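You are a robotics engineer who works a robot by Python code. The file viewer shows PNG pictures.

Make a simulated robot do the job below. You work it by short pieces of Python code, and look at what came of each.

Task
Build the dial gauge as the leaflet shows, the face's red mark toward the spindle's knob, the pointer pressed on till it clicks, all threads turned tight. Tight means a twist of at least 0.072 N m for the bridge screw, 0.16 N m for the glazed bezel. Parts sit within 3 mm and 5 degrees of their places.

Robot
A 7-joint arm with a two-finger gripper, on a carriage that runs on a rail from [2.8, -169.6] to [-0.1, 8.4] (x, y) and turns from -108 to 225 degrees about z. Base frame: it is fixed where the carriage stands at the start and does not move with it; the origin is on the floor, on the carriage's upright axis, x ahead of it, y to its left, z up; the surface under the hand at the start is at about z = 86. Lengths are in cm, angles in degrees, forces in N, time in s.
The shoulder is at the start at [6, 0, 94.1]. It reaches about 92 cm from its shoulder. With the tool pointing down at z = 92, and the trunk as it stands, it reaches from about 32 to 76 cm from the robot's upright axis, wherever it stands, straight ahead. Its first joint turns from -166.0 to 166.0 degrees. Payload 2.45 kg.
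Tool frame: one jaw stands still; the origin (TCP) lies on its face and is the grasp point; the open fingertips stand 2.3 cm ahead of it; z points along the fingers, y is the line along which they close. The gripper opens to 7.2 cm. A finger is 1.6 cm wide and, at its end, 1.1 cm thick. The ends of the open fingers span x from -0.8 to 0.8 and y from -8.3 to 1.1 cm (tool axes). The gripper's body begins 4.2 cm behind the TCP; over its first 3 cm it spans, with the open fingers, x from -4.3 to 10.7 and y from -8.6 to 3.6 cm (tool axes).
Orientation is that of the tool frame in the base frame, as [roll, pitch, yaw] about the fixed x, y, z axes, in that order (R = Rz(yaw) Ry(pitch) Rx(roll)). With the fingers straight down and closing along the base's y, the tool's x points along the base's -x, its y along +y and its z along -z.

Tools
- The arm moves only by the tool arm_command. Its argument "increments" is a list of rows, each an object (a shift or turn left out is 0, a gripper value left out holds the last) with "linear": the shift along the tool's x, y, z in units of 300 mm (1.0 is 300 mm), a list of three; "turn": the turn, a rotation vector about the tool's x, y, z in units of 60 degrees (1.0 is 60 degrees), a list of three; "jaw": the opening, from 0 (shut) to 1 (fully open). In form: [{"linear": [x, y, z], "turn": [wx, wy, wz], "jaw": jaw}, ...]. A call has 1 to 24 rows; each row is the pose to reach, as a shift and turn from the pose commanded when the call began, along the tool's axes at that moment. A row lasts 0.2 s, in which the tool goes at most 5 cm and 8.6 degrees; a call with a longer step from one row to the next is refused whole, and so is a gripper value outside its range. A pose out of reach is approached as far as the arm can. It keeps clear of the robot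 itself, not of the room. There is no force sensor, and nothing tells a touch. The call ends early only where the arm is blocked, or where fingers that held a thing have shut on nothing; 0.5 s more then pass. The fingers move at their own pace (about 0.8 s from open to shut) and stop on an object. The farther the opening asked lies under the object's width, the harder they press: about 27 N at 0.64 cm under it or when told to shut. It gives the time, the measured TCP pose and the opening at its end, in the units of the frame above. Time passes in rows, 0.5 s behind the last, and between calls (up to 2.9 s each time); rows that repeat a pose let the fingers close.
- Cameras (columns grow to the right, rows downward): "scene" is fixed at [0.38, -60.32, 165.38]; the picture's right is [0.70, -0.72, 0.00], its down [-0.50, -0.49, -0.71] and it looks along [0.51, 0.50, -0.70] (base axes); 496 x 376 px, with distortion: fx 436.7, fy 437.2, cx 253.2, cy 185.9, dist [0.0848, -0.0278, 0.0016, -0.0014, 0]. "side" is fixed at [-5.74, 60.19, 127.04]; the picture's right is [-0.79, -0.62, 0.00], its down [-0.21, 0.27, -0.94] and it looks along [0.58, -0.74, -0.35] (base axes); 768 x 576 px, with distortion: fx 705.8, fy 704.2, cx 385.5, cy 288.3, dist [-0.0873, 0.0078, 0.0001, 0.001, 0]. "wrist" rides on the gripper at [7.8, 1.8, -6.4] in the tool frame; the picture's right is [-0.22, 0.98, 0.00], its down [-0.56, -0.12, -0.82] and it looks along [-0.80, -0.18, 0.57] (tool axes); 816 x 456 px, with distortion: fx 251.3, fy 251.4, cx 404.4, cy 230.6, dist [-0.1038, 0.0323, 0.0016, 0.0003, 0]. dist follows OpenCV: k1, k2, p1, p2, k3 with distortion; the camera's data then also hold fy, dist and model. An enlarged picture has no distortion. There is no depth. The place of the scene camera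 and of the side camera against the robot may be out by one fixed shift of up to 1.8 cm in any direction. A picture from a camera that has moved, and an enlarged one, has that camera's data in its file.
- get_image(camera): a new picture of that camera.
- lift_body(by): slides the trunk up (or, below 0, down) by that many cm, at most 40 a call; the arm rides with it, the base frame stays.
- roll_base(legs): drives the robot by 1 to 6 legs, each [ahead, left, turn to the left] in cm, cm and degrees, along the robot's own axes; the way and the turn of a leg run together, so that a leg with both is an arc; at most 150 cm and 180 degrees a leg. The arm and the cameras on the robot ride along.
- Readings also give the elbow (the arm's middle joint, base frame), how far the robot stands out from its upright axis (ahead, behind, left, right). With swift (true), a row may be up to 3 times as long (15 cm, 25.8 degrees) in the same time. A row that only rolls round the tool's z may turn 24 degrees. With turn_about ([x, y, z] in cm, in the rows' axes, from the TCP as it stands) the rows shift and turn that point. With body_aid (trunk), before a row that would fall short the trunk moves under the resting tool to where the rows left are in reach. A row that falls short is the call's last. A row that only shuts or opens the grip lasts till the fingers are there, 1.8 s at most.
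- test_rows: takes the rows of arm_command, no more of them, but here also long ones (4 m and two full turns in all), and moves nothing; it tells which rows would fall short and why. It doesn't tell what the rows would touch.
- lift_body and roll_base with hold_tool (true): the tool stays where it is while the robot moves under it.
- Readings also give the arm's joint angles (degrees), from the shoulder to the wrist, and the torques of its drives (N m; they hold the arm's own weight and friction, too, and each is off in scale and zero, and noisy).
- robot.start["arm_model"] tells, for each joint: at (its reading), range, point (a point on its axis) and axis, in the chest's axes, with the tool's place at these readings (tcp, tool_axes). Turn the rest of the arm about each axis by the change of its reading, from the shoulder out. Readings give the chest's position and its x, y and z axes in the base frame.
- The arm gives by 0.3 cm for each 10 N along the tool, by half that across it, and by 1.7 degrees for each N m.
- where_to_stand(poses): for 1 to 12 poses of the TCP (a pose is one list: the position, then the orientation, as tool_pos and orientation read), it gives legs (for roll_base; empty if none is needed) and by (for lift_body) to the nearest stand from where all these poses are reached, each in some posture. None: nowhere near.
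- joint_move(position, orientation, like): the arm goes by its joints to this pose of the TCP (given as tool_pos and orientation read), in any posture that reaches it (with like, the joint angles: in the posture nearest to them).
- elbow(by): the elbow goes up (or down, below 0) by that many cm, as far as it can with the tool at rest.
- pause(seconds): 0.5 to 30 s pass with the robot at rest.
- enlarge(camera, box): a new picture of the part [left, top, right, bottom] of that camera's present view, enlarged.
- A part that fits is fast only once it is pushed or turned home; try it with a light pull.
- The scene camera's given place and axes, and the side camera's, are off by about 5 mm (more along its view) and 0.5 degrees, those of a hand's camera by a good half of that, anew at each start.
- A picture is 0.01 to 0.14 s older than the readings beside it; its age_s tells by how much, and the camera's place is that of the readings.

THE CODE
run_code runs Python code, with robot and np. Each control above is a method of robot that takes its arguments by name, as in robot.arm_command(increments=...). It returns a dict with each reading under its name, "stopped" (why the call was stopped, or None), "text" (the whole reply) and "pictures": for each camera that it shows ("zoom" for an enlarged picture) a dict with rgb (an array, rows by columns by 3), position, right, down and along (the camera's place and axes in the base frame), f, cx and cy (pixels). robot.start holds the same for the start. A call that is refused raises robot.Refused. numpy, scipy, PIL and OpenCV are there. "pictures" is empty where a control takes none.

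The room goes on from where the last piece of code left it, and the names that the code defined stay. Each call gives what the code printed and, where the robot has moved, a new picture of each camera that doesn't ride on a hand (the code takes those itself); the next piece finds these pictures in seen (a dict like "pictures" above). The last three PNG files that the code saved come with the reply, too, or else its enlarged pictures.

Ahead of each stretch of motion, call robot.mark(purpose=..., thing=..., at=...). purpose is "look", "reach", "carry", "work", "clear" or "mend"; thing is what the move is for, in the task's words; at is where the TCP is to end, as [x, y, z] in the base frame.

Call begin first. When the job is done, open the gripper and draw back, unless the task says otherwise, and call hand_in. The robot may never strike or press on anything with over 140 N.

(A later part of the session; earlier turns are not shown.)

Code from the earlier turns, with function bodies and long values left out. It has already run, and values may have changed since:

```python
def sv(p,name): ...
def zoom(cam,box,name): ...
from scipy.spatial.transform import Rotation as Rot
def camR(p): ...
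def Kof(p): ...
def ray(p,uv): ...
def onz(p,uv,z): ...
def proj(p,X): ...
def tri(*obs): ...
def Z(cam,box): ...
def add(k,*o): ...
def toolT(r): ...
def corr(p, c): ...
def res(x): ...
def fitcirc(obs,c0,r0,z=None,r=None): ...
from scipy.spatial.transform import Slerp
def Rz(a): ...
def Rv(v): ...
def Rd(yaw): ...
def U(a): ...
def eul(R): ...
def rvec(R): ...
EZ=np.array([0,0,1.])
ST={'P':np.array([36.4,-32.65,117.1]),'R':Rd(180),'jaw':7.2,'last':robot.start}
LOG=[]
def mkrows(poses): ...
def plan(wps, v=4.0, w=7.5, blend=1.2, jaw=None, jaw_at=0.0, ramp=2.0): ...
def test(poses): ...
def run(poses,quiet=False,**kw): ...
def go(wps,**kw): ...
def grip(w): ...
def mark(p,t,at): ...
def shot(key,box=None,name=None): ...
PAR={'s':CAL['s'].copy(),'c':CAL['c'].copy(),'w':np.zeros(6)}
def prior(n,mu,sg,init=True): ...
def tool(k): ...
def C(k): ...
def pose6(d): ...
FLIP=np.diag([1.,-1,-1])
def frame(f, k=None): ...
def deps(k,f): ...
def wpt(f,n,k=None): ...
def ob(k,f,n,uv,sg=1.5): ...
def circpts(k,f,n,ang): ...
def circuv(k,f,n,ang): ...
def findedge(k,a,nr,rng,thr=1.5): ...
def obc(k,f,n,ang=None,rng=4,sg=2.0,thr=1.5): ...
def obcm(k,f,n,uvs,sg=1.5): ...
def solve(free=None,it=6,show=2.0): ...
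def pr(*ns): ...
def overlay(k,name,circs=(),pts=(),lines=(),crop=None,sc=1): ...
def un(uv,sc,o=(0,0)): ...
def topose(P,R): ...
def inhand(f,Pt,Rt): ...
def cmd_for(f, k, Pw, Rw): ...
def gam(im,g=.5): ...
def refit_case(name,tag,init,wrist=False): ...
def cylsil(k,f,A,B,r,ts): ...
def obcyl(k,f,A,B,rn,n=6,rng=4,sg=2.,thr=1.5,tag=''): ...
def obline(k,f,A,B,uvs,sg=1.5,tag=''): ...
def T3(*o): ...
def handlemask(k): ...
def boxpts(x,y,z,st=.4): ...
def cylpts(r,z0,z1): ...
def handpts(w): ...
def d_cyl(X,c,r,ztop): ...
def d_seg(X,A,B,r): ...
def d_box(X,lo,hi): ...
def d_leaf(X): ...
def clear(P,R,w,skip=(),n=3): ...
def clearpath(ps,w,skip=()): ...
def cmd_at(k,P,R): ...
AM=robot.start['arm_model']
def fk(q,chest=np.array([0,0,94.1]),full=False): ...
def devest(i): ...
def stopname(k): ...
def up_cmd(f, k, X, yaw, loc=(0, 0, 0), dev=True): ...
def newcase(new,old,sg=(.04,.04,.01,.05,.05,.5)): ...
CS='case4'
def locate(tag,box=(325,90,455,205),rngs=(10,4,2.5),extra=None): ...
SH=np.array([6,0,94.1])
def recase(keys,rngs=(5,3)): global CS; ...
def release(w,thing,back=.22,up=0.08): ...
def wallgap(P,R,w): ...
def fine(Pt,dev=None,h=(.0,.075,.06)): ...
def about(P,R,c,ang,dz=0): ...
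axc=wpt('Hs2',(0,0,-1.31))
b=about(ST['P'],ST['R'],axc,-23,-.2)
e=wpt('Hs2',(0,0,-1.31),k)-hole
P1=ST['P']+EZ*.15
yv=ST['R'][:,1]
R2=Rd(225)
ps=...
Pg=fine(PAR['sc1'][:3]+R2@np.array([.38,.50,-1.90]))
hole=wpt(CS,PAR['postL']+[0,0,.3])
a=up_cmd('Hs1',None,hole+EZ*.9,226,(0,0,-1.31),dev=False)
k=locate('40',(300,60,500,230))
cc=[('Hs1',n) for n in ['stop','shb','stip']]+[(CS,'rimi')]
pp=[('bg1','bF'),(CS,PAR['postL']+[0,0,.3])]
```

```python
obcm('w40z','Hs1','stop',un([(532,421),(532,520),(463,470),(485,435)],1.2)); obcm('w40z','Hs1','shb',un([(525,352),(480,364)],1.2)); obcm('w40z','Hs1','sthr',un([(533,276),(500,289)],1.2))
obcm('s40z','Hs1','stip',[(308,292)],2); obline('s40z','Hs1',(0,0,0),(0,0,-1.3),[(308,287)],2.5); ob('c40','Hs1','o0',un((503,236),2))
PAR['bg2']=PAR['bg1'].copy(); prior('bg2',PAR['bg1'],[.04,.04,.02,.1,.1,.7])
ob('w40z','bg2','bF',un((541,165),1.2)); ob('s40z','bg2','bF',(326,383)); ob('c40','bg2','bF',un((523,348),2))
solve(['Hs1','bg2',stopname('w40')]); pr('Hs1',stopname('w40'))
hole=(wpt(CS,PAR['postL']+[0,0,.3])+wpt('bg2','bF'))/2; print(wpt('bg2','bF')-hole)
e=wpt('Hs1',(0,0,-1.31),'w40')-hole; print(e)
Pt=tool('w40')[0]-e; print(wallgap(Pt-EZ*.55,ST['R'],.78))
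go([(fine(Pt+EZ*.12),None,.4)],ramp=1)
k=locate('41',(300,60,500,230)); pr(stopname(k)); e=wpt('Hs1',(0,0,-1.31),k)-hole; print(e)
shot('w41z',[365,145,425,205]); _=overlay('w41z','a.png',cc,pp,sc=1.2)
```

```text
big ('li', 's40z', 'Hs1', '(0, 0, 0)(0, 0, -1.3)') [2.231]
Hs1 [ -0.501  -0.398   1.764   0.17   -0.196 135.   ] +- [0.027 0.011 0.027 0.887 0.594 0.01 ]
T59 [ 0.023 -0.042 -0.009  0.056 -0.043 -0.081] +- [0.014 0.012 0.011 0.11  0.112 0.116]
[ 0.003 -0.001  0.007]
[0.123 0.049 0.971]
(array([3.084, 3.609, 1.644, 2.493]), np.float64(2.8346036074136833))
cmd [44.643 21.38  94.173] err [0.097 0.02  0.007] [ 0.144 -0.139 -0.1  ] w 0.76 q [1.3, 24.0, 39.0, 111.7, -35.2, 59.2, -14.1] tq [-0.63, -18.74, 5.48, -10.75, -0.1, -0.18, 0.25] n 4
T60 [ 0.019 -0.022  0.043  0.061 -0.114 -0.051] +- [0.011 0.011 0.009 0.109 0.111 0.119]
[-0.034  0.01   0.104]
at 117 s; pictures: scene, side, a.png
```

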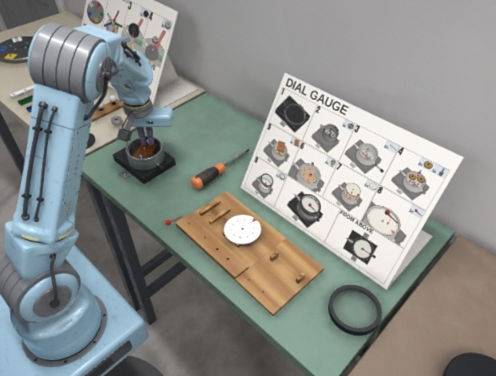

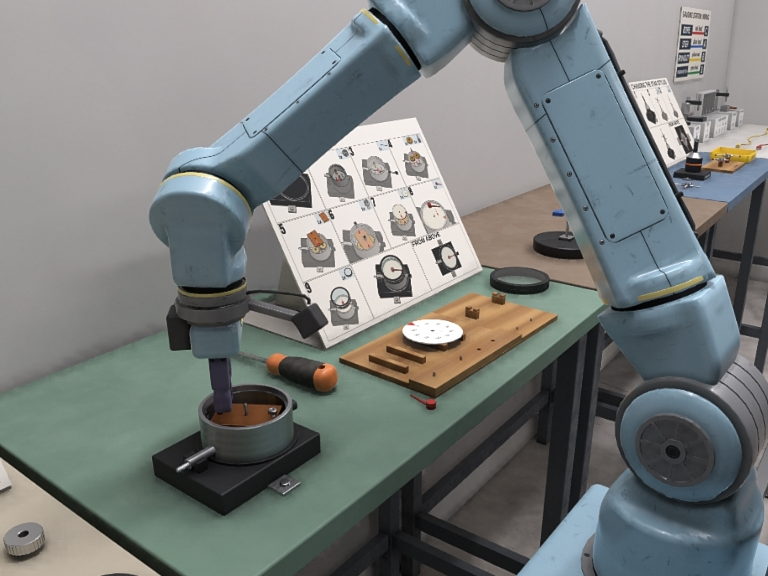

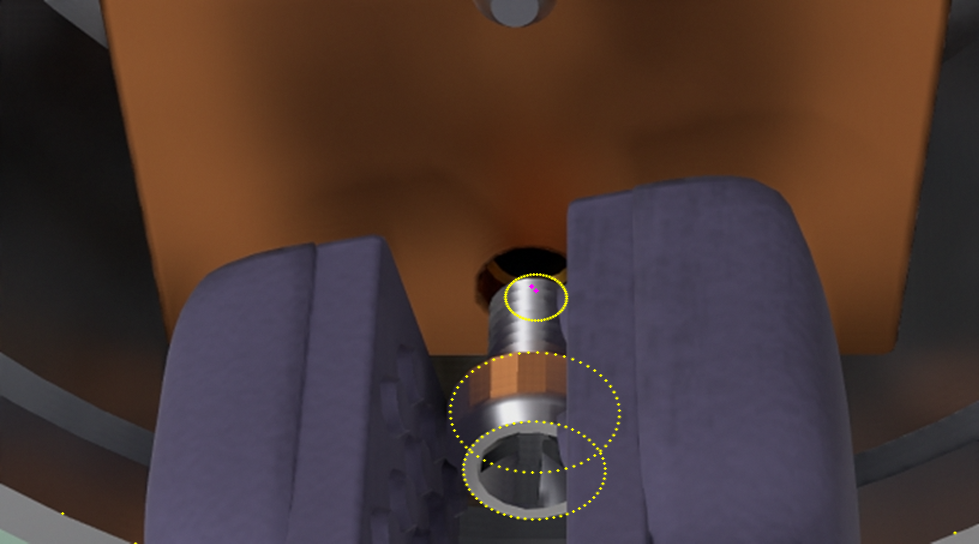

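```python
axc=wpt('Hs1',(0,0,-1.31)); c_=np.array([.025,-.01,0])
b=about(ST['P'],ST['R'],axc,-26,-.85)
mark('work','bridge screw',b[0])
go([(ST['P']+c_-EZ*.8,None,.2),(b[0]+c_,b[1],.15)],ramp=1,w=7)
k=locate('42',(300,60,500,230)); pr(stopname(k)); e=wpt('Hs1',(0,0,-1.31),k)-hole; print(e,wallgap(*tool(k),1.25))
shot('w42z',[365,145,425,205]); _=overlay('w42z','a.png',cc,pp,sc=1.2)
shot('s42t',[210,338,246,362],'b.png'); shot('c42d',[185,140,255,195]); shot('s42d',[205,330,350,405],'c.png')
```

```text
cmd [44.698 21.656 93.323] err [0.222 0.144 0.217] [-0.026 -0.222 -0.   ] w 0.76 q [-4.2, 23.5, 32.2, 111.6, -31.8, 57.5, 9.8] tq [-0.99, -15.36, 4.27, -7.86, -0.14, -0.09, 0.19] n 9
T61 [ 0.053 -0.031  0.188 -0.002 -0.131 -0.007] +- [0.009 0.008 0.009 0.101 0.109 0.119]
[ 0.025 -0.012 -0.601] (array([3.648, 3.249, 2.543, 1.928]), np.float64(2.7836970177379783))
at 119 s; pictures: scene, side, a.png, b.png, c.png
```

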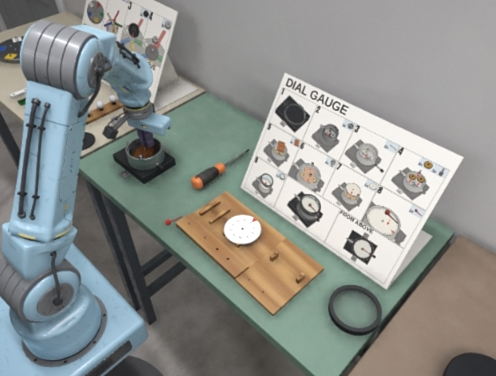

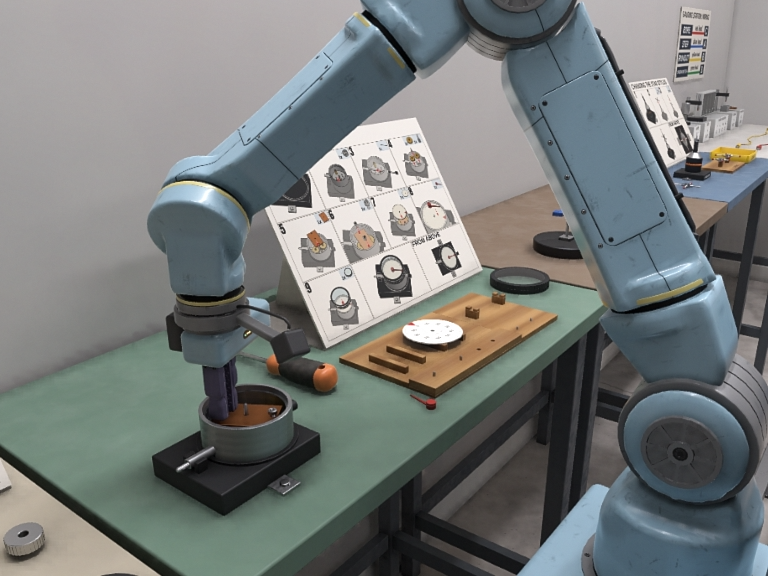

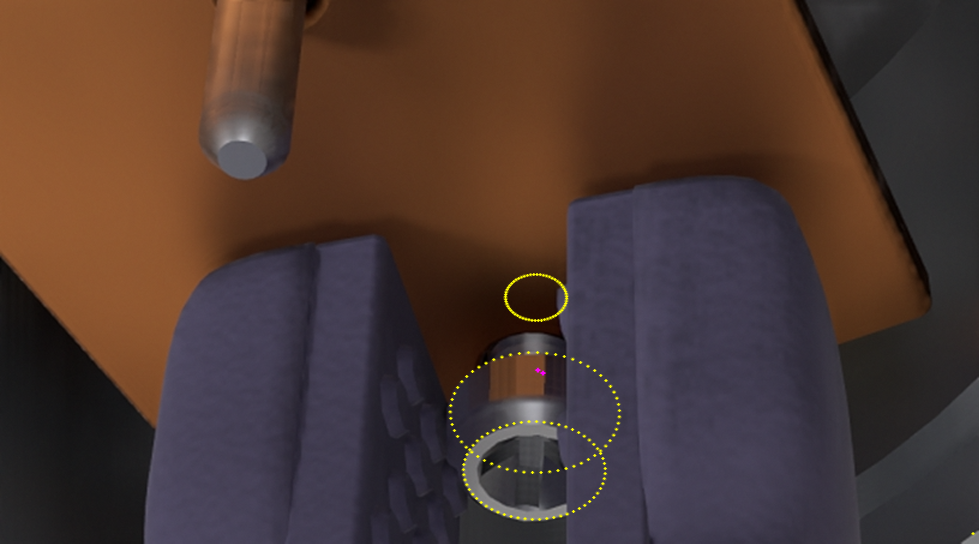

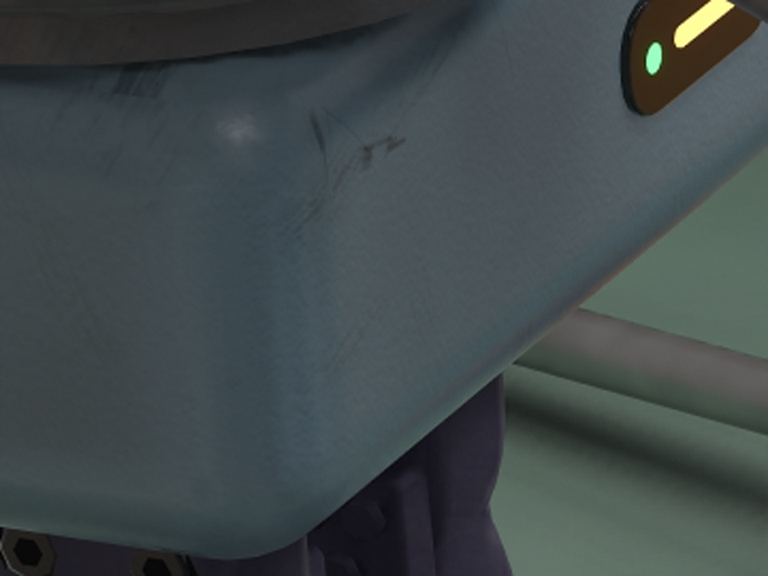

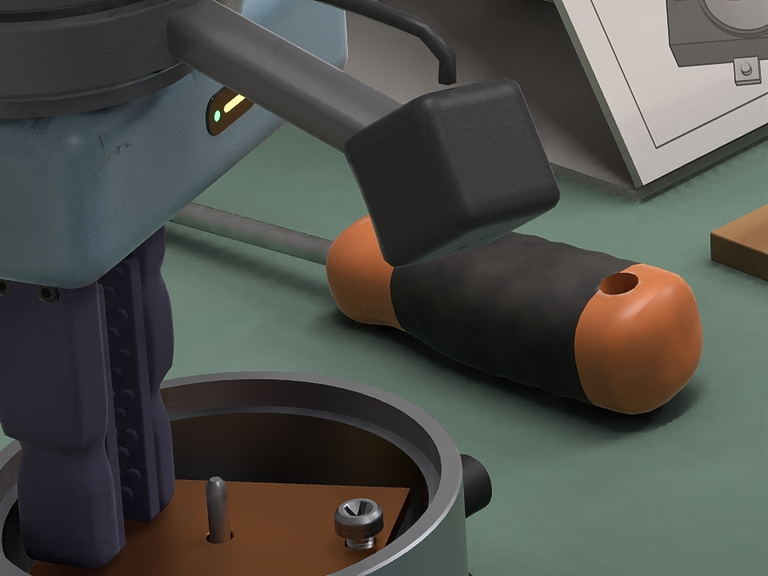

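```python
prior('drv1',PAR['drv0']+[2.6,.15,0,0,0,0],[1,1,.05,3,.5,10])
ob('s13d','drv1','dtip',(69,181)); ob('s42d','drv1','dhole',(619,283)); ob('s8','drv1','dhole',un((361,131),1.3)); ob('c12','drv1','dhole',un((884,528),2))
solve(['drv1'])
for _ in range(2):
    obcyl('s13d','drv1',(0,0,2),(0,0,7),'rdr',8,6); obcyl('c42d','drv1',(0,0,2),(0,0,9),'rdr',8,5); solve(['drv1'])
pr('drv1'); Pd,Rdr=frame('drv1'); print(Pd,Rdr)
_=overlay('c42d','a.png',[('drv1','dr1'),('drv1','dr2')],[('drv1','dtip'),('drv1','dhole')],sc=2)
def drvgrip(beta,z0=1.4,zd=17.0,gap=1.68):
    d=-Rdr[:,2]; y=np.cross(d,EZ); y/=np.linalg.norm(y); u=np.cross(y,d); b=np.radians(beta)
    z=d*np.cos(b)-u*np.sin(b); R=np.c_[np.cross(y,z),y,z]; return Pd+Rdr[:,2]*zd+y*gap-z*z0,R
for be in (20,22,24,26,28):
    for z0 in (1.4,2.0):
        P,R=drvgrip(be,z0); print(be,z0,P,clear(P,R,4.5,('drv','screw1','screw2','bridge'),4))
LO,HI=np.array(AM['range']).T
def ik(P,R,q,it=30):
    q=np.array(q,float)
    for _ in range(it):
        Pf,Rf,ax,pt=fk(q,full=True); e=np.r_[(P-Pf)/30,np.radians(rvec(R@Rf.T))]
        if np.abs(e).max()<1e-5: break
        J=np.r_[np.cross(ax,Pf-pt).T/30,ax.T]; dq=np.degrees(J.T@np.linalg.solve(J@J.T+1e-5*np.eye(6),e)); q+=dq/max(1,np.abs(dq).max()/10)
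    return q
def simq(ps,q=None,every=3):
    q=np.array(ST['last']['joint angles'] if q is None else q,float)
    for i,(P,R,_) in enumerate(ps):
        q=ik(P,R,q)
        if i%every==0 or i==len(ps)-1: print(i,np.round(P,1),np.round(q))
    return q
Pg,Rg=drvgrip(24,1.8)
P1=ST['P']+EZ*.15; yv=ST['R'][:,1]
ps=plan([(P1+yv*.18+EZ*3.2,None,1.5),([48,8,102],Rd(290),3),(Pg+EZ*7,Slerp([0,1],Rot.from_matrix([Rd(290),Rg]))(.8).as_matrix(),3),(Pg+EZ*3.5,Rg,2)],w=8.4,ramp=1.5)
print(len(ps),test(ps)); qq=simq(ps)
```

```text
drv1 [ 66.096   5.056  86.48    3.476 -86.545  15.412] +- [0.035 0.034 0.018 0.529 0.147 3.948]
[66.096  5.056 86.48 ] [[ 0.048 -0.052 -0.997]
 [ 0.229  0.973 -0.04 ]
 [ 0.972 -0.226  0.059]]
20 1.4 [47.923  2.645 88.04 ] [(0.03, 'box', 'table'), (0.46, 'fix', 'table'), (0.46, 'mov', 'table'), (1.83, 'flange', 'table')]
20 2.0 [47.373  2.623 88.278] [(0.27, 'box', 'table'), (0.7, 'fix', 'table'), (0.7, 'mov', 'table'), (1.93, 'body', 'knob')]
22 1.4 [47.943  2.646 88.084] [(0.28, 'box', 'table'), (0.45, 'fix', 'table'), (0.45, 'mov', 'table'), (1.89, 'body', 'knob')]
22 2.0 [47.402  2.624 88.341] [(0.54, 'box', 'table'), (0.7, 'fix', 'table'), (0.7, 'mov', 'table'), (1.93, 'body', 'knob')]
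24 1.4 [47.965  2.647 88.128] [(0.43, 'fix', 'table'), (0.43, 'mov', 'table'), (0.54, 'box', 'table'), (1.89, 'body', 'knob')]
24 2.0 [47.433  2.625 88.404] [(0.71, 'fix', 'table'), (0.71, 'mov', 'table'), (0.82, 'box', 'table'), (1.93, 'body', 'knob')]
26 1.4 [47.988  2.648 88.171] [(0.42, 'fix', 'table'), (0.42, 'mov', 'table'), (0.8, 'box', 'table'), (1.89, 'body', 'knob')]
26 2.0 [47.466  2.627 88.465] [(0.71, 'fix', 'table'), (0.71, 'mov', 'table'), (1.09, 'box', 'table'), (1.94, 'body', 'knob')]
28 1.4 [48.013  2.649 88.213] [(0.4, 'fix', 'table'), (0.4, 'mov', 'table'), (1.06, 'box', 'table'), (1.89, 'body', 'knob')]
28 2.0 [47.501  2.628 88.526] [(0.71, 'fix', 'table'), (0.71, 'mov', 'table'), (1.37, 'box', 'table'), (1.95, 'body', 'knob')]
26 would fall short: row 12, 13 (row 12: joint 4 at its end (1 is at the shoulder); short by 0.8 cm and 5.0 degrees; the last pose is in reach with the trunk moved by -10.0 cm; with body_aid the robot looks for a place from which the rows are in reach)
0 [44.7 21.7 93.7] [ -4.  23.  32. 112. -32.  58.   9.]
3 [44.9 20.8 97. ] [ -1.  20.  35. 109. -31.  64.  -2.]
6 [45.8 17.  98.5] [  9.  19.  40. 110. -33.  66. -32.]
9 [ 46.8  13.1 100. ] [ 18.  18.  45. 109. -34.  69. -63.]
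12 [ 47.7   9.2 101.5] [ 27.  18.  49. 107. -36.  72. -94.]
15 [ 47.9   6.8 100.5] [  31.   14.   51.  115.  -42.   59. -103.]
18 [47.8  4.9 98.2] [ 29.   9.  46. 128. -61.  34. -91.]
21 [47.6  3.1 95.9] [  27.    9.   40.  141. -132.   28.  -38.]
24 [47.6  2.6 92.2] [  31.   21.   41.  151. -180.   61.  -35.]
25 [47.6  2.6 91.8] [  30.   23.   41.  152. -183.   65.  -36.]
at 119 s; pictures: scene, side, a.png
```

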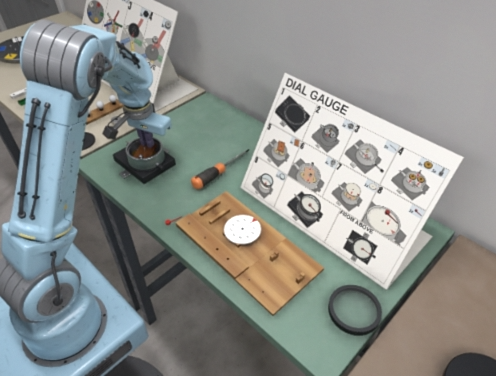

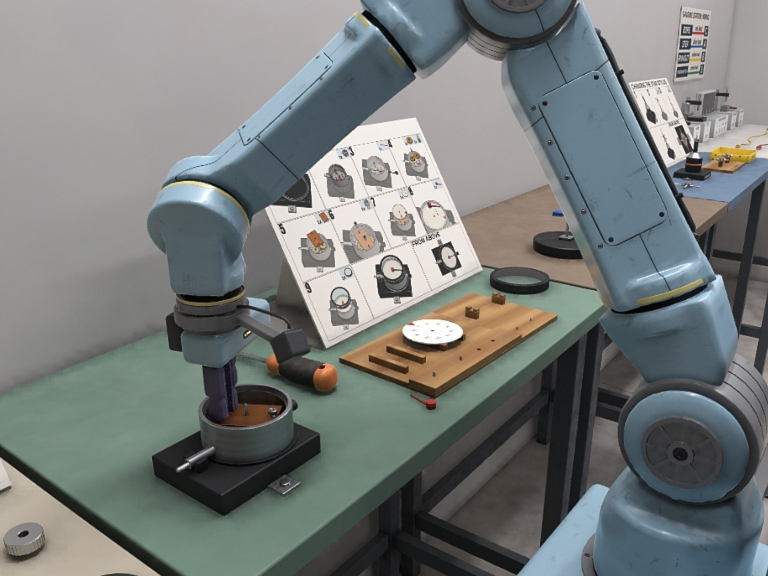

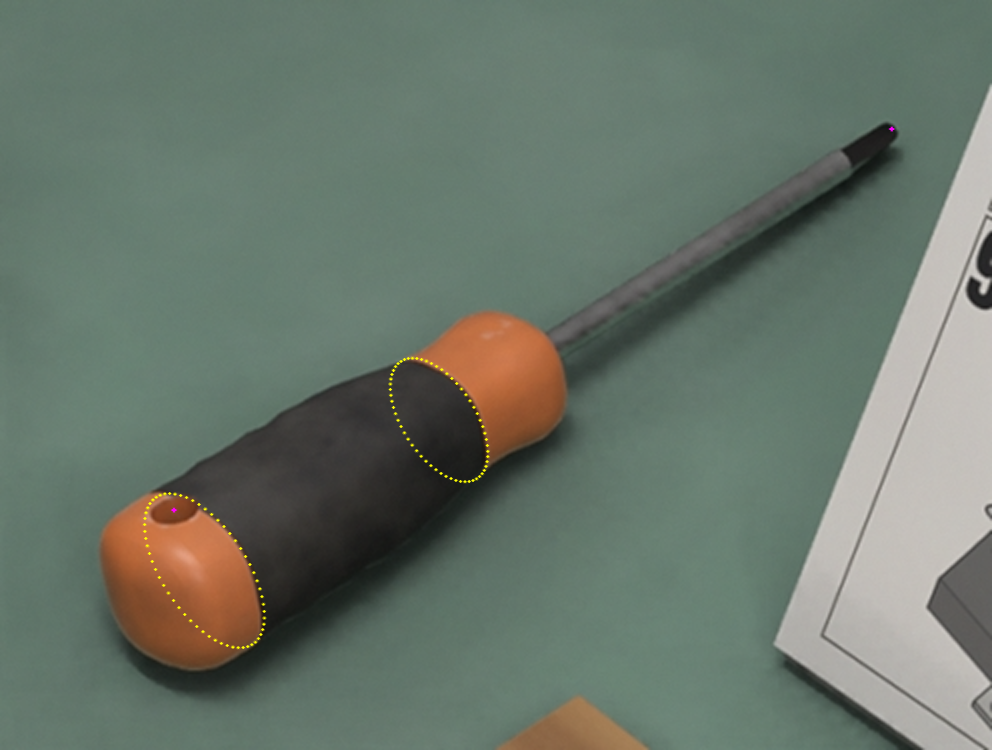

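```python
def shift(ps,dz): return [(P+EZ*dz,R,j) for P,R,j in ps]
def planfrom(P,R,wps,**kw):
    sv_=ST['P'],ST['R']; ST['P'],ST['R']=P,R
    try: return plan(wps,**kw)
    finally: ST['P'],ST['R']=sv_
Pg,Rg=drvgrip(23,1.8,16.8)
Hd=topose(Rg.T@(Pd-Pg),FLIP@Rg.T@Rdr); prior('Hdr',Hd,[.5,.5,.5,3,3,20]); print(Hd)
def drvpose(X,yaw,f='Hdr'):
    return up_cmd(f,None,X,yaw,dev=False)
hR=wpt(CS,PAR['postR']+[0,0,1.05]); hL=wpt(CS,PAR['postL']+[0,0,1.05])
for dz in (8,11,14):
    print('--- trunk down',dz)
    ps=plan([(P1+yv*.18+EZ*3.2,None,1.5),([48,9,103],Rd(280),3),(Pg+EZ*(3+dz),Rg,3)],w=8.4,ramp=1.5)
    ps2=shift(planfrom(Pg+EZ*3,Rg,[(Pg,Rg,1.5)],ramp=0.1),dz)
    a=drvpose(hR+EZ*3,350)
    ps3=shift(planfrom(Pg,Rg,[(Pg+EZ*8,Rg,3),(a[0],a[1],3)],w=8.4,ramp=1),dz)
    print(len(ps),test(ps+ps2+ps3)); qq=simq(ps+ps2+ps3,every=4)
dz=11
for h in (hR,hL):
    cone=shift([drvpose(h,y)+(None,) for y in np.arange(350,10,-10.)],dz); simq(cone,qq,every=5)
    print(test(plan([(cone[0][0],Rd(280),30),(cone[0][0],cone[0][1],30)],w=45,ramp=.1)+cone[::2]))
```

```text
[  6.564  -1.68   17.264  -0.    -23.     13.112]
--- trunk down 8
26 would fall short: row 14, 15 (row 14: joint 4, 5 at its end (1 is at the shoulder); short by 2.1 cm and 1.0 degrees; another posture of the arm reaches the last pose; with body_aid the robot looks for a place from which the rows are in reach)
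0 [44.7 21.7 93.7] [ -4.  23.  32. 112. -32.  58.   9.]
4 [45.2 19.6 97.8] [  2.  20.  36. 109. -32.  65. -11.]
8 [ 46.6  14.3 100.4] [ 15.  18.  43. 108. -33.  70. -53.]
12 [ 47.9   9.2 102.7] [ 26.  17.  48. 107. -36.  73. -92.]
16 [ 47.9   6.8 101.7] [ 28.   9.  48. 119. -48.  50. -96.]
20 [ 47.9   4.7 100.5] [ 26.   3.  42. 135. -94.  25. -64.]
24 [47.8  2.8 99.3] [  36.    6.   43.  147. -178.   40.  -21.]
28 [47.8  2.6 96.3] [  33.   13.   42.  150. -181.   52.  -28.]
32 [ 47.5   3.3 104.7] [  39.   -6.   42.  141. -188.   19.    3.]
36 [ 45.    8.5 111.4] [  12.   -6.   25.  115. -170.  -51.   32.]
40 [ 42.5  13.9 117.9] [   8.    7.   30.   87. -143. -111.   67.]
43 [ 41.3  16.7 121.2] [   4.   14.   32.   75. -116. -144.   97.]
--- trunk down 11
26 every row is in reach
0 [44.7 21.7 93.7] [ -4.  23.  32. 112. -32.  58.   9.]
4 [45.2 19.6 97.8] [  2.  20.  36. 109. -32.  65. -11.]
8 [ 46.6  14.3 100.4] [ 15.  18.  43. 108. -33.  70. -53.]
12 [ 47.9   9.2 102.8] [ 26.  16.  48. 106. -36.  73. -92.]
16 [ 47.9   6.8 102.8] [ 29.   8.  49. 118. -47.  52. -98.]
20 [ 47.9   4.7 102.5] [ 30.   0.  45. 133. -81.  23. -76.]
24 [ 47.8   2.8 102.3] [  32.   -0.   38.  144. -180.   31.  -12.]
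28 [47.8  2.6 99.3] [  31.    6.   38.  148. -182.   42.  -19.]
32 [ 47.5   3.3 107.7] [  28.   -9.   31.  137. -195.   12.   13.]
36 [ 45.    8.5 114.4] [  -1.   -6.   13.  111. -170.  -57.   35.]
40 [ 42.5  13.9 120.9] [  -5.    7.   17.   82. -137. -119.   70.]
43 [ 41.3  16.7 124.2] [  -6.   14.   19.   68. -100. -159.  109.]
--- trunk down 14
26 would fall short: row 22 (row 22: joint 3, 6 at its end (1 is at the shoulder); short by 1.6 cm and 8.0 degrees; the last pose is in reach with the trunk moved by 5.0 cm; with body_aid the robot looks for a place from which the rows are in reach)
0 [44.7 21.7 93.7] [ -4.  23.  32. 112. -32.  58.   9.]
4 [45.2 19.6 97.8] [  2.  20.  36. 109. -32.  65. -11.]
8 [ 46.6  14.3 100.4] [ 15.  18.  43. 108. -33.  70. -53.]
12 [ 47.9   9.2 102.9] [ 26.  16.  48. 106. -36.  74. -92.]
16 [ 47.9   6.8 103.8] [  30.    7.   50.  117.  -45.   53. -101.]
20 [ 47.9   4.7 104.5] [ 34.  -2.  47. 131. -67.  22. -90.]
24 [ 47.8   2.8 105.2] [  20.   -4.   24.  141. -181.   23.   -6.]
28 [ 47.8   2.6 102.3] [  19.    0.   24.  145. -184.   33.  -11.]
32 [ 47.5   3.3 110.7] [  13.  -10.   16.  134. -190.    4.   11.]
36 [ 45.    8.5 117.4] [   5.   -7.   17.  106. -167.  -63.   35.]
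40 [ 42.5  13.9 123.9] [  -0.    8.   23.   75. -133. -128.   76.]
43 [ 41.3  16.7 127.2] [  15.   22.   59.   60.  -93. -177.  141.]
0 [ 41.3  16.7 121.2] [  22.   20.   62.   75. -124. -143.  107.]
5 [ 39.7  17.  121.2] [  32.    6.   53.   87. -124. -114.  120.]
10 [ 39.   18.4 121.2] [  37.   -8.   50.   96. -126.  -92.  147.]
15 [ 39.6  19.8 121.2] [  51.  -19.   61.   97. -135.  -83.  192.]
20 [ 41.1  20.3 121.2] [  74.  -33.   72.   89. -131.  -97.  240.]
25 [ 42.4  19.5 121.2] [  93.  -41.   78.   77. -116. -126.  296.]
30 [ 42.6  17.9 121.2] [ 107.  -35.   94.   69.  -91. -162.  374.]
33 [ 42.1  17.1 121.2] [ 117.  -24.  118.   70.  -82. -172.  426.]
every row is in reach
0 [ 45.7  19.7 121.2] [  10.   29.   59.   62. -122. -153.  121.]
5 [ 44.2  20.  121.2] [  20.   16.   52.   77. -132. -113.  129.]
10 [ 43.5  21.3 121.2] [  20.    3.   45.   88. -140.  -87.  158.]
15 [ 44.1  22.8 121.2] [  13.    2.   47.   89. -166.  -79.  219.]
20 [ 45.6  23.2 121.2] [  -4.   12.   44.   79. -178. -105.  290.]
25 [ 46.9  22.4 121.2] [ -21.   21.   25.   64. -156. -139.  352.]
30 [ 47.1  20.9 121.2] [ -44.   28.  -26.   54.  -92. -179.  416.]
33 [ 46.6  20.1 121.2] [ -21.   26.    8.   56.  -97. -173.  452.]
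would fall short: row 4, 5, 20, 21 (row 4: joint 7 at its end (1 is at the shoulder); short by 0.3 cm and 5.0 degrees; the last pose is in reach with the trunk moved by 5.0 cm; with body_aid the robot looks for a place from which the rows are in reach)
at 119 s; pictures: scene, side
```

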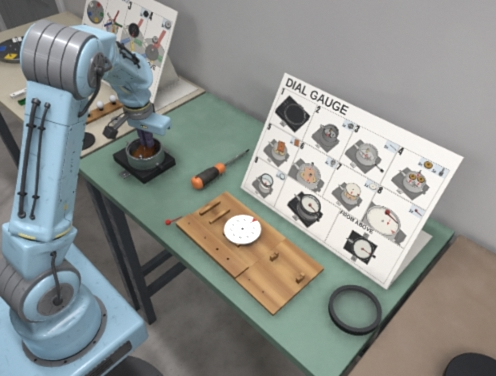

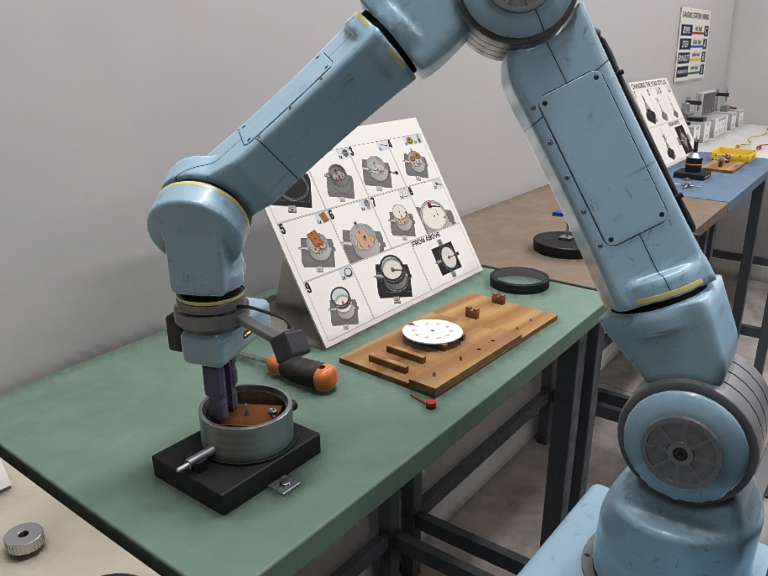

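```python
def shiftv(ps,v): return [(P-np.array(v),R,j) for P,R,j in ps]
SCN=np.array([0.4,-60.3,165.4]); SID=np.array([-5.7,60.2,127.])
def sight(q,v,X):
    pt=fk(q,full=True)[3]+v; out=[]
    for o in (SCN,SID):
        Ln=o+np.linspace(0,1,200)[:,None]*(X-o); out.append(round(float(min(d_seg(Ln,pt[1],pt[3],7.5).min(),d_seg(Ln,pt[3],pt[5],6).min())),1))
    return out
for v in ([.2,-13,0],[.27,-17,0],[.25,-15,8]):
    print('--- stand',v); v=np.array(v)
    ps=plan([(P1+yv*.18+EZ*5,None,1.5),(np.array([47,4.5,98])-v,Rd(275),3),(Pg+EZ*3.5-v,Rg,3),(Pg-v,Rg,1.5)],w=8.4,ramp=1.5)
    a=drvpose(hR+EZ*3,350)
    ps3=shiftv(planfrom(Pg,Rg,[(Pg+EZ*8,Rg,3),(a[0],a[1],3)],w=8.4,ramp=1),v)
    print(len(ps),test(ps+ps3)); qq=simq(ps,every=6); qq=simq(ps3,qq,every=6)
    for h in (hL,):
        cone=shiftv([drvpose(h,y)+(None,) for y in np.arange(360,30,-10.)],v); q=qq
        for i,(P,R,_) in enumerate(cone):
            q=ik(P,R,q)
            if i%4==0: print(360-10*i,np.round(q),sight(q,v,h))
```

```text
--- stand [0.2, -13, 0]
29 every row is in reach
0 [44.7 21.7 93.7] [ -4.  23.  32. 112. -32.  58.   9.]
6 [45.3 20.6 98.3] [  2.  20.  38. 108. -33.  67. -18.]
12 [46.7 17.7 98. ] [ 13.  23.  48. 108. -39.  67. -67.]
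18 [47.2 16.6 95.1] [  1.  18.  40. 124. -77.  51. -60.]
24 [47.5 15.8 92.1] [  -7.   22.   29.  144. -152.   64.  -37.]
28 [47.6 15.6 88.3] [  -9.   30.   26.  146. -166.   77.  -37.]
0 [47.6 15.6 89.1] [  -8.   29.   26.  146. -165.   75.  -37.]
6 [ 45.5  20.2 101.8] [  -4.    6.   33.  124.  -60.   34. -110.]
12 [ 41.7  28.3 111.6] [  -5.   22.   42.   83.  -36.  107. -159.]
14 [ 41.1  29.7 113.2] [  -7.   25.   42.   77.  -38.  119. -162.]
360 [ -13.   37.   42.   64.  -51.  127. -173.] [-4.2, 27.9]
320 [  -9.   27.   37.   78.  -24.   99. -128.] [-2.3, 28.6]
280 [-12.  17.  29.  90.  -8.  75. -86.] [1.8, 27.7]
240 [-24.  13.  19.  96. -12.  59. -35.] [5.1, 25.5]
200 [-40.  14.   9.  93. -33.  63.  18.] [6.8, 22.7]
160 [-50.  21.   0.  82. -47.  83.  53.] [7.6, 21.0]
120 [-54.  29.  -8.  69. -52. 108.  73.] [7.7, 21.5]
80 [-53.  36. -17.  57. -54. 132.  89.] [6.6, 22.1]
40 [-51.  38. -24.  55. -47. 146. 112.] [5.4, 23.5]
--- stand [0.27, -17, 0]
29 every row is in reach
0 [44.7 21.7 93.7] [ -4.  23.  32. 112. -32.  58.   9.]
6 [45.2 21.7 98.3] [  1.  21.  38. 107. -34.  67. -16.]
12 [46.6 21.5 98. ] [  7.  25.  48. 105. -41.  70. -62.]
18 [47.1 20.6 95.1] [ -4.  21.  40. 120. -78.  56. -59.]
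24 [47.5 19.8 92.1] [ -14.   24.   28.  140. -145.   65.  -40.]
28 [47.5 19.6 88.3] [ -16.   31.   25.  142. -159.   76.  -38.]
0 [47.5 19.6 89.1] [ -16.   30.   25.  142. -158.   75.  -39.]
6 [ 45.4  24.2 101.8] [  -9.   10.   34.  120.  -65.   40. -105.]
12 [ 41.6  32.3 111.6] [ -10.   26.   43.   78.  -39.  108. -154.]
14 [ 41.   33.7 113.2] [ -12.   29.   44.   71.  -40.  120. -157.]
360 [ -19.   41.   43.   57.  -55.  132. -172.] [-6.3, 27.6]
320 [ -13.   31.   40.   72.  -27.  100. -123.] [-5.2, 28.6]
280 [-16.  21.  31.  85. -12.  75. -80.] [-1.3, 27.7]
240 [-29.  16.  19.  90. -16.  61. -30.] [2.6, 25.5]
200 [-45.  18.   7.  86. -35.  66.  20.] [5.0, 22.7]
160 [-55.  26.  -4.  75. -47.  87.  52.] [6.4, 21.0]
120 [-58.  35. -14.  59. -52. 114.  69.] [6.5, 21.1]
80 [-56.  43. -23.  46. -57. 144.  80.] [5.0, 21.1]
40 [-54.  45. -32.  44. -55. 163.  98.] [3.5, 22.4]
--- stand [0.25, -15, 8]
29 every row is in reach
0 [44.7 21.7 93.7] [ -4.  23.  32. 112. -32.  58.   9.]
6 [45.3 21.1 96. ] [  1.  22.  37. 109. -34.  63. -14.]
12 [46.7 19.6 90.4] [  7.  31.  45. 113. -45.  56. -53.]
18 [47.1 18.6 87.1] [-12.  27.  28. 127. -91.  47. -40.]
24 [47.5 17.8 84.1] [ -24.   35.   13.  143. -162.   75.  -26.]
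28 [47.5 17.6 80.3] [ -26.   44.    9.  144. -174.   87.  -27.]
0 [47.5 17.6 81.1] [ -26.   42.    9.  144. -173.   85.  -27.]
6 [45.4 22.2 93.8] [-25.  15.  14. 129. -84.  28. -78.]
12 [ 41.6  30.3 103.6] [ -11.   25.   36.   92.  -29.   90. -152.]
14 [ 41.   31.7 105.2] [ -11.   28.   37.   86.  -29.  101. -155.]
360 [ -16.   39.   37.   73.  -40.  109. -165.] [-2.9, 28.5]
320 [ -14.   30.   32.   86.  -17.   84. -125.] [-1.4, 28.6]
280 [-19.  22.  23.  98.  -1.  60. -85.] [1.9, 27.7]
240 [-36.  17.   8. 103.  -5.  44. -33.] [5.2, 25.5]
200 [-57.  19. -11. 100. -23.  48.  21.] [8.0, 22.7]
160 [-68.  27. -23.  89. -31.  67.  55.] [9.7, 21.0]
120 [-69.  36. -32.  76. -32.  92.  75.] [10.1, 21.9]
80 [-66.  43. -39.  66. -30. 116.  92.] [9.1, 22.9]
40 [-63.  46. -47.  64. -23. 130. 114.] [8.1, 24.3]
at 119 s; pictures: scene, side
```

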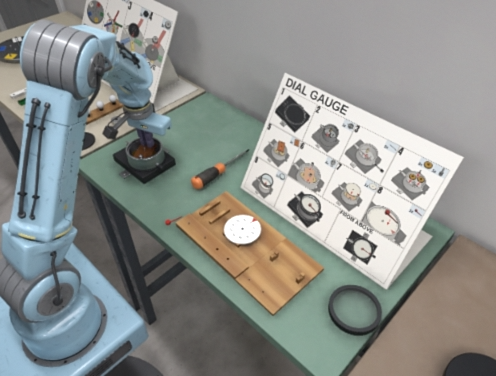

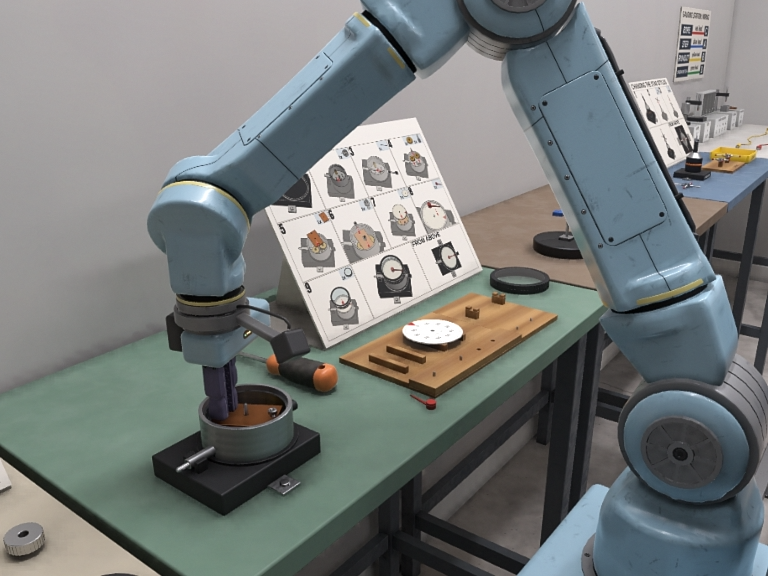

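```python
BASE=np.zeros(3); BASES={}
def devest(i):
    P,R,r=LOG[i]; Pf,Rf=fk(r['joint angles']); Pr,Rr=toolT(r); Pf=Pf+BASES.setdefault(i,BASE.copy())
    d=.7*(Pf-P-[.10,.06,.02])+.3*(Pr-P-[.11,.03,0]); a=.6*rvec(Rf@R.T)+.4*rvec(Rr@R.T)
    return np.r_[d,a]
for i in range(len(LOG)): BASES[i]=np.zeros(3)
def roll(dy):
    global BASE,SH
    c0=np.array(ST['last']['chest position']); r=robot.roll_base(legs=[[-dy*0.0163,dy,0]]); d=np.array(r['chest position'])-c0; d[2]=0
    BASE=BASE+d; SH=SH+d; ST['P']=ST['P']+d; ST['last']=r; LOG.append((ST['P'].copy(),ST['R'].copy(),{k:v for k,v in r.items() if k!='pictures'}))
    print('rolled',d,r['robot x, y, heading'],r['stopped'],r['clock'],devest(len(LOG)-1))
P1=ST['P']+EZ*.14; mark('clear','bridge screw',P1+EZ*5)
run([(P1,ST['R'],None),(P1,ST['R'],1.3)],quiet=True); yv=ST['R'][:,1]
go([(P1+yv*.2+EZ*.3,None,.3),(P1+yv*.2+EZ*2.2,None,1.5),(P1+[1,0,5],Rd(230),2)],ramp=1.2,w=8.4,jaw=4.6,jaw_at=.55)
mark('reach','screwdriver',Pg)
roll(-16)
Ppre=Pg+EZ*2.4+Rg[:,1]*.55
ps=plan([(np.array([47,4,98]),Rd(275),3),(Ppre+EZ*1.5,Rg,3),(Ppre,Rg,1)],w=8.4,ramp=1.5)
print(clearpath(ps,4.6,('screw1','screw2')),test(ps)); run(ps)
shot('w43',None,'a.png'); shot('s43',[205,300,400,420],'b.png'); shot('s43c',[195,380,300,450],'c.png')
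```

```text
cmd [45.698 21.656 98.463] err [ 0.072 -0.016  0.077] [-0.04  -0.358 -0.201] w 4.56 q [2.9, 22.2, 41.1, 105.8, -36.0, 68.3, -23.3] tq [-0.13, -19.32, 5.62, -11.68, -0.09, -0.23, 0.38] n 8
rolled [  0.13 -15.95   0.  ] [0.06, -15.71, -0.3] None 123.2 [ 0.024 -0.015  0.016 -0.027 -0.293 -0.294]
((1.02, 'fix', 'drv'), 20) every row is in reach
cmd [47.818  2.09  90.672] err [ 0.182 -0.08   0.048] [ 0.015 -0.385 -0.1  ] w 4.56 q [-11.0, 27.0, 27.9, 143.3, -158.3, 72.5, -39.6] tq [-0.9, -17.61, 4.19, -6.47, -0.38, 0.74, 0.48] n 21
at 128 s; pictures: scene, side, a.png, b.png, c.png
```

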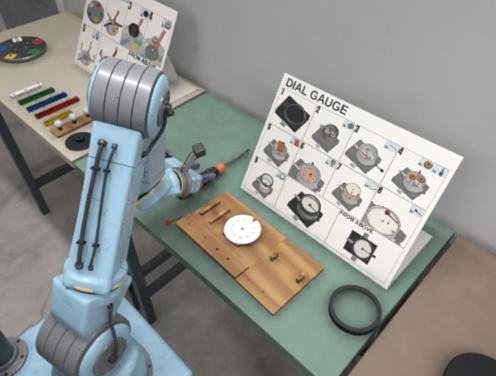

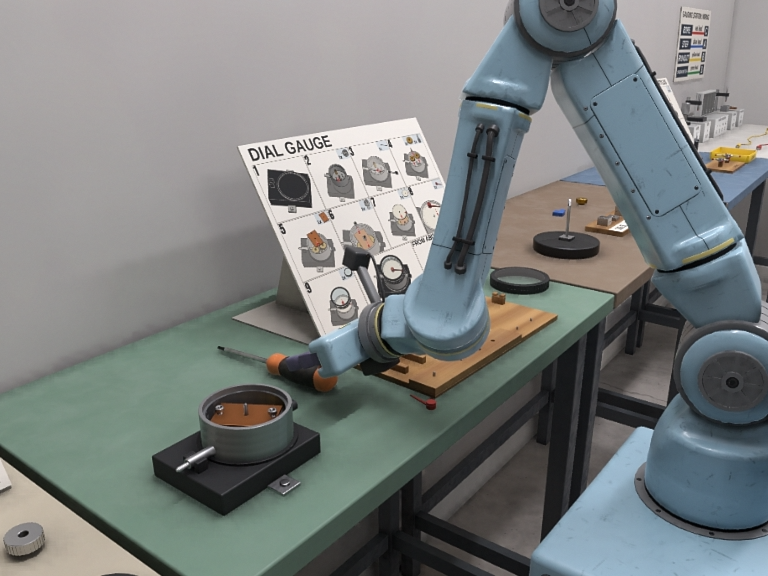

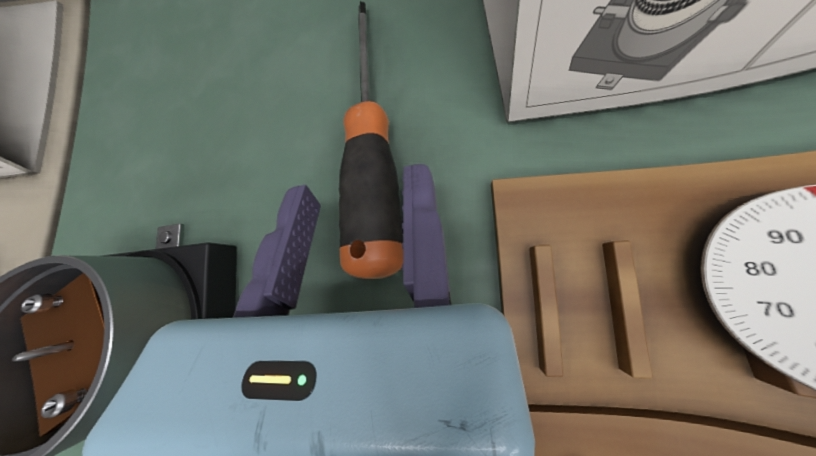

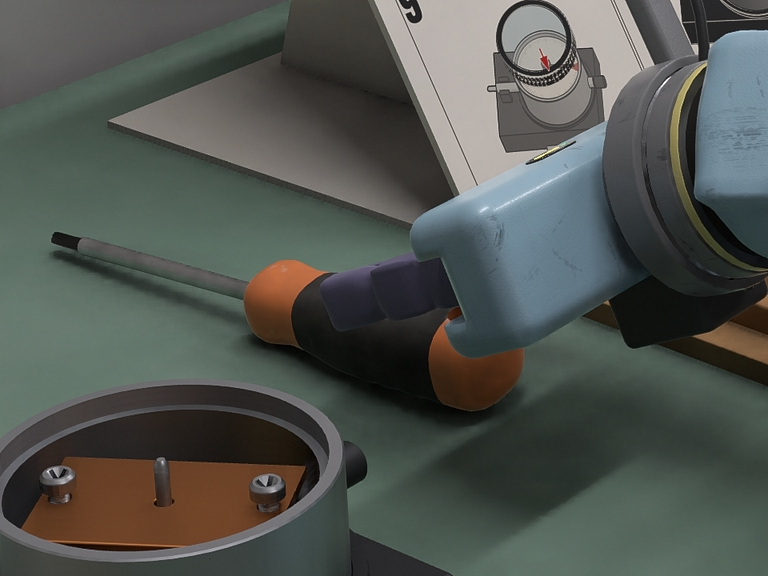

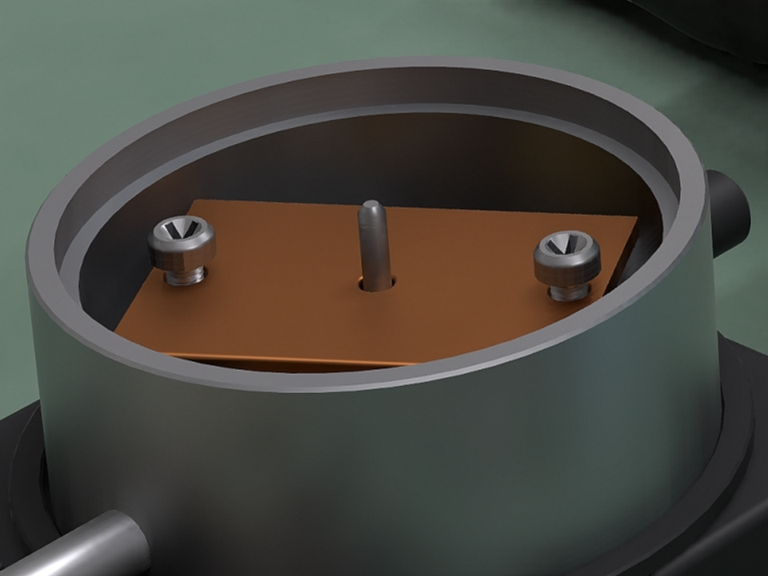

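```python
print(ST['last']['chest axes'],ST['last']['chest position'])
shot('w43d',[300,0,440,290]); shot('w43t',[345,0,382,26],'b.png'); shot('s43t',[212,338,242,360],'c.png'); shot('w43f',[690,170,816,400])
n=stopname('w43d'); prior(n,PAR[n],[.12]*3+[.25]*3)
_=overlay('w43d','a.png',[('drv1','dr1'),('drv1','dr2')],[('drv1','dtip'),('drv1','dhole')],sc=1.5)
```

```text
[[1.0, -0.0001, 0.0], [0.0001, 1.0, -0.0001], [0.0, 0.0001, 1.0]] [0.31, -16.1, 94.02]
at 128 s; pictures: b.png, c.png, a.png
```

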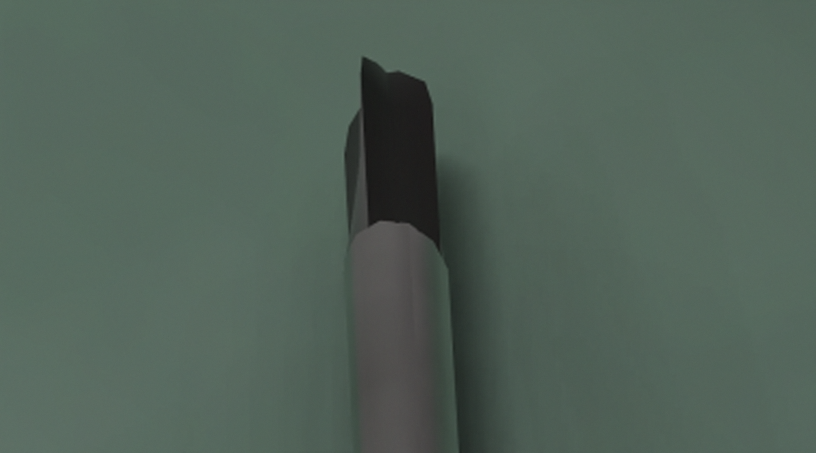

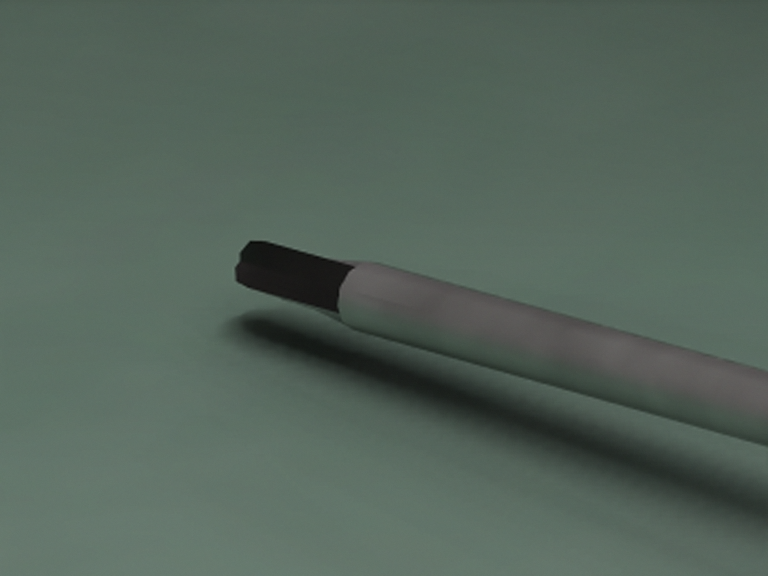

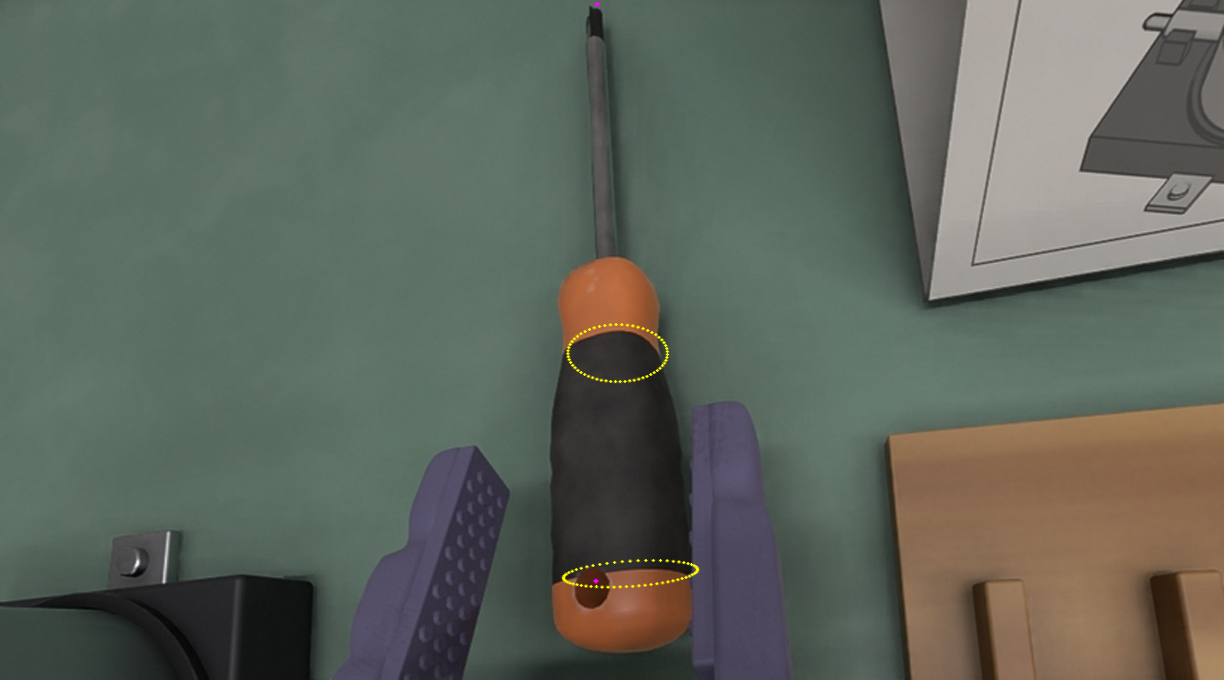

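```python
ob('w43d','drv1','dhole',un((592,590),1.5)); ob('w43d','drv1','dtip',un((594,10),1.5)); ob('w43t','drv1','dtip',(388,85),8); ob('s43t','drv1','dtip',(239,265),4)
obcm('w43d','drv1','dr2',un([(552,584),(692,574)],1.5),1); obcm('w43d','drv1','dr1',un([(562,356),(664,356),(615,331)],1.5),1)
obcyl('w43d','drv1',(0,0,2),(0,0,9),'rdr',8,7)
fr=['drv1',stopname('w43d'),'dr1','dr2','dhole','drv0']; solve(fr,show=3); pr(*fr); Pd,Rdr=frame('drv1')
Pg,Rg=drvgrip(23,1.8,16.8,1.66); Pgc,Rgc=cmd_at('w43d',Pg,Rg); print(clear(Pg,Rg,4.6,('drv','screw1','screw2','bridge')))
go([(Pgc+Rg[:,1]*.35+EZ*.3,Rgc,.8),(Pgc,Rgc,.25)],ramp=1)
grip(0)
PICK=(ST['P'].copy(),ST['R'].copy())
shot('w44',[300,0,440,290]); shot('s44',[205,300,400,420],'b.png'); _=overlay('w44','a.png',sc=1.5)
```

```text
drv1 [ 66.12    5.051  86.467   3.251 -86.401  14.093] +- [0.04  0.025 0.02  0.296 0.178 2.242]
T65 [ 0.144 -0.166 -0.009 -0.02  -0.302 -0.228] +- [0.052 0.046 0.076 0.247 0.187 0.173]
dr1 [-0.    -0.    12.828  1.369] +- [0.002 0.002 0.062 0.033]
dr2 [ 0.     0.    18.888  1.716] +- [0.002 0.002 0.096 0.1  ]
dhole [ 1.489  0.    19.157] +- [0.044 0.002 0.044]
drv0 [ 63.528   5.341  86.472   5.202 -86.342  14.399] +- [0.04  0.028 0.024 0.26  0.168 2.021]
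[(0.63, 'box', 'table'), (0.63, 'fix', 'table'), (0.63, 'mov', 'table')]
cmd [47.673  2.867 88.317] err [ 0.207 -0.057 -0.017] [-0.415 -0.457 -0.388] w 4.56 q [-13.4, 31.2, 26.8, 143.0, -160.1, 76.9, -39.7] tq [-1.22, -19.59, 4.73, -5.45, -0.35, 0.73, 0.46] n 6
cmd [47.673  2.867 88.317] err [ 0.217 -0.087 -0.007] [ 0.056  0.064 -0.204] w 3.23 q [-13.1, 31.0, 27.1, 143.0, -159.9, 76.3, -39.3] tq [-0.65, -19.71, 4.61, -5.41, -0.33, 0.81, 0.45] n 1
at 130 s; pictures: scene, side, b.png, a.png
```

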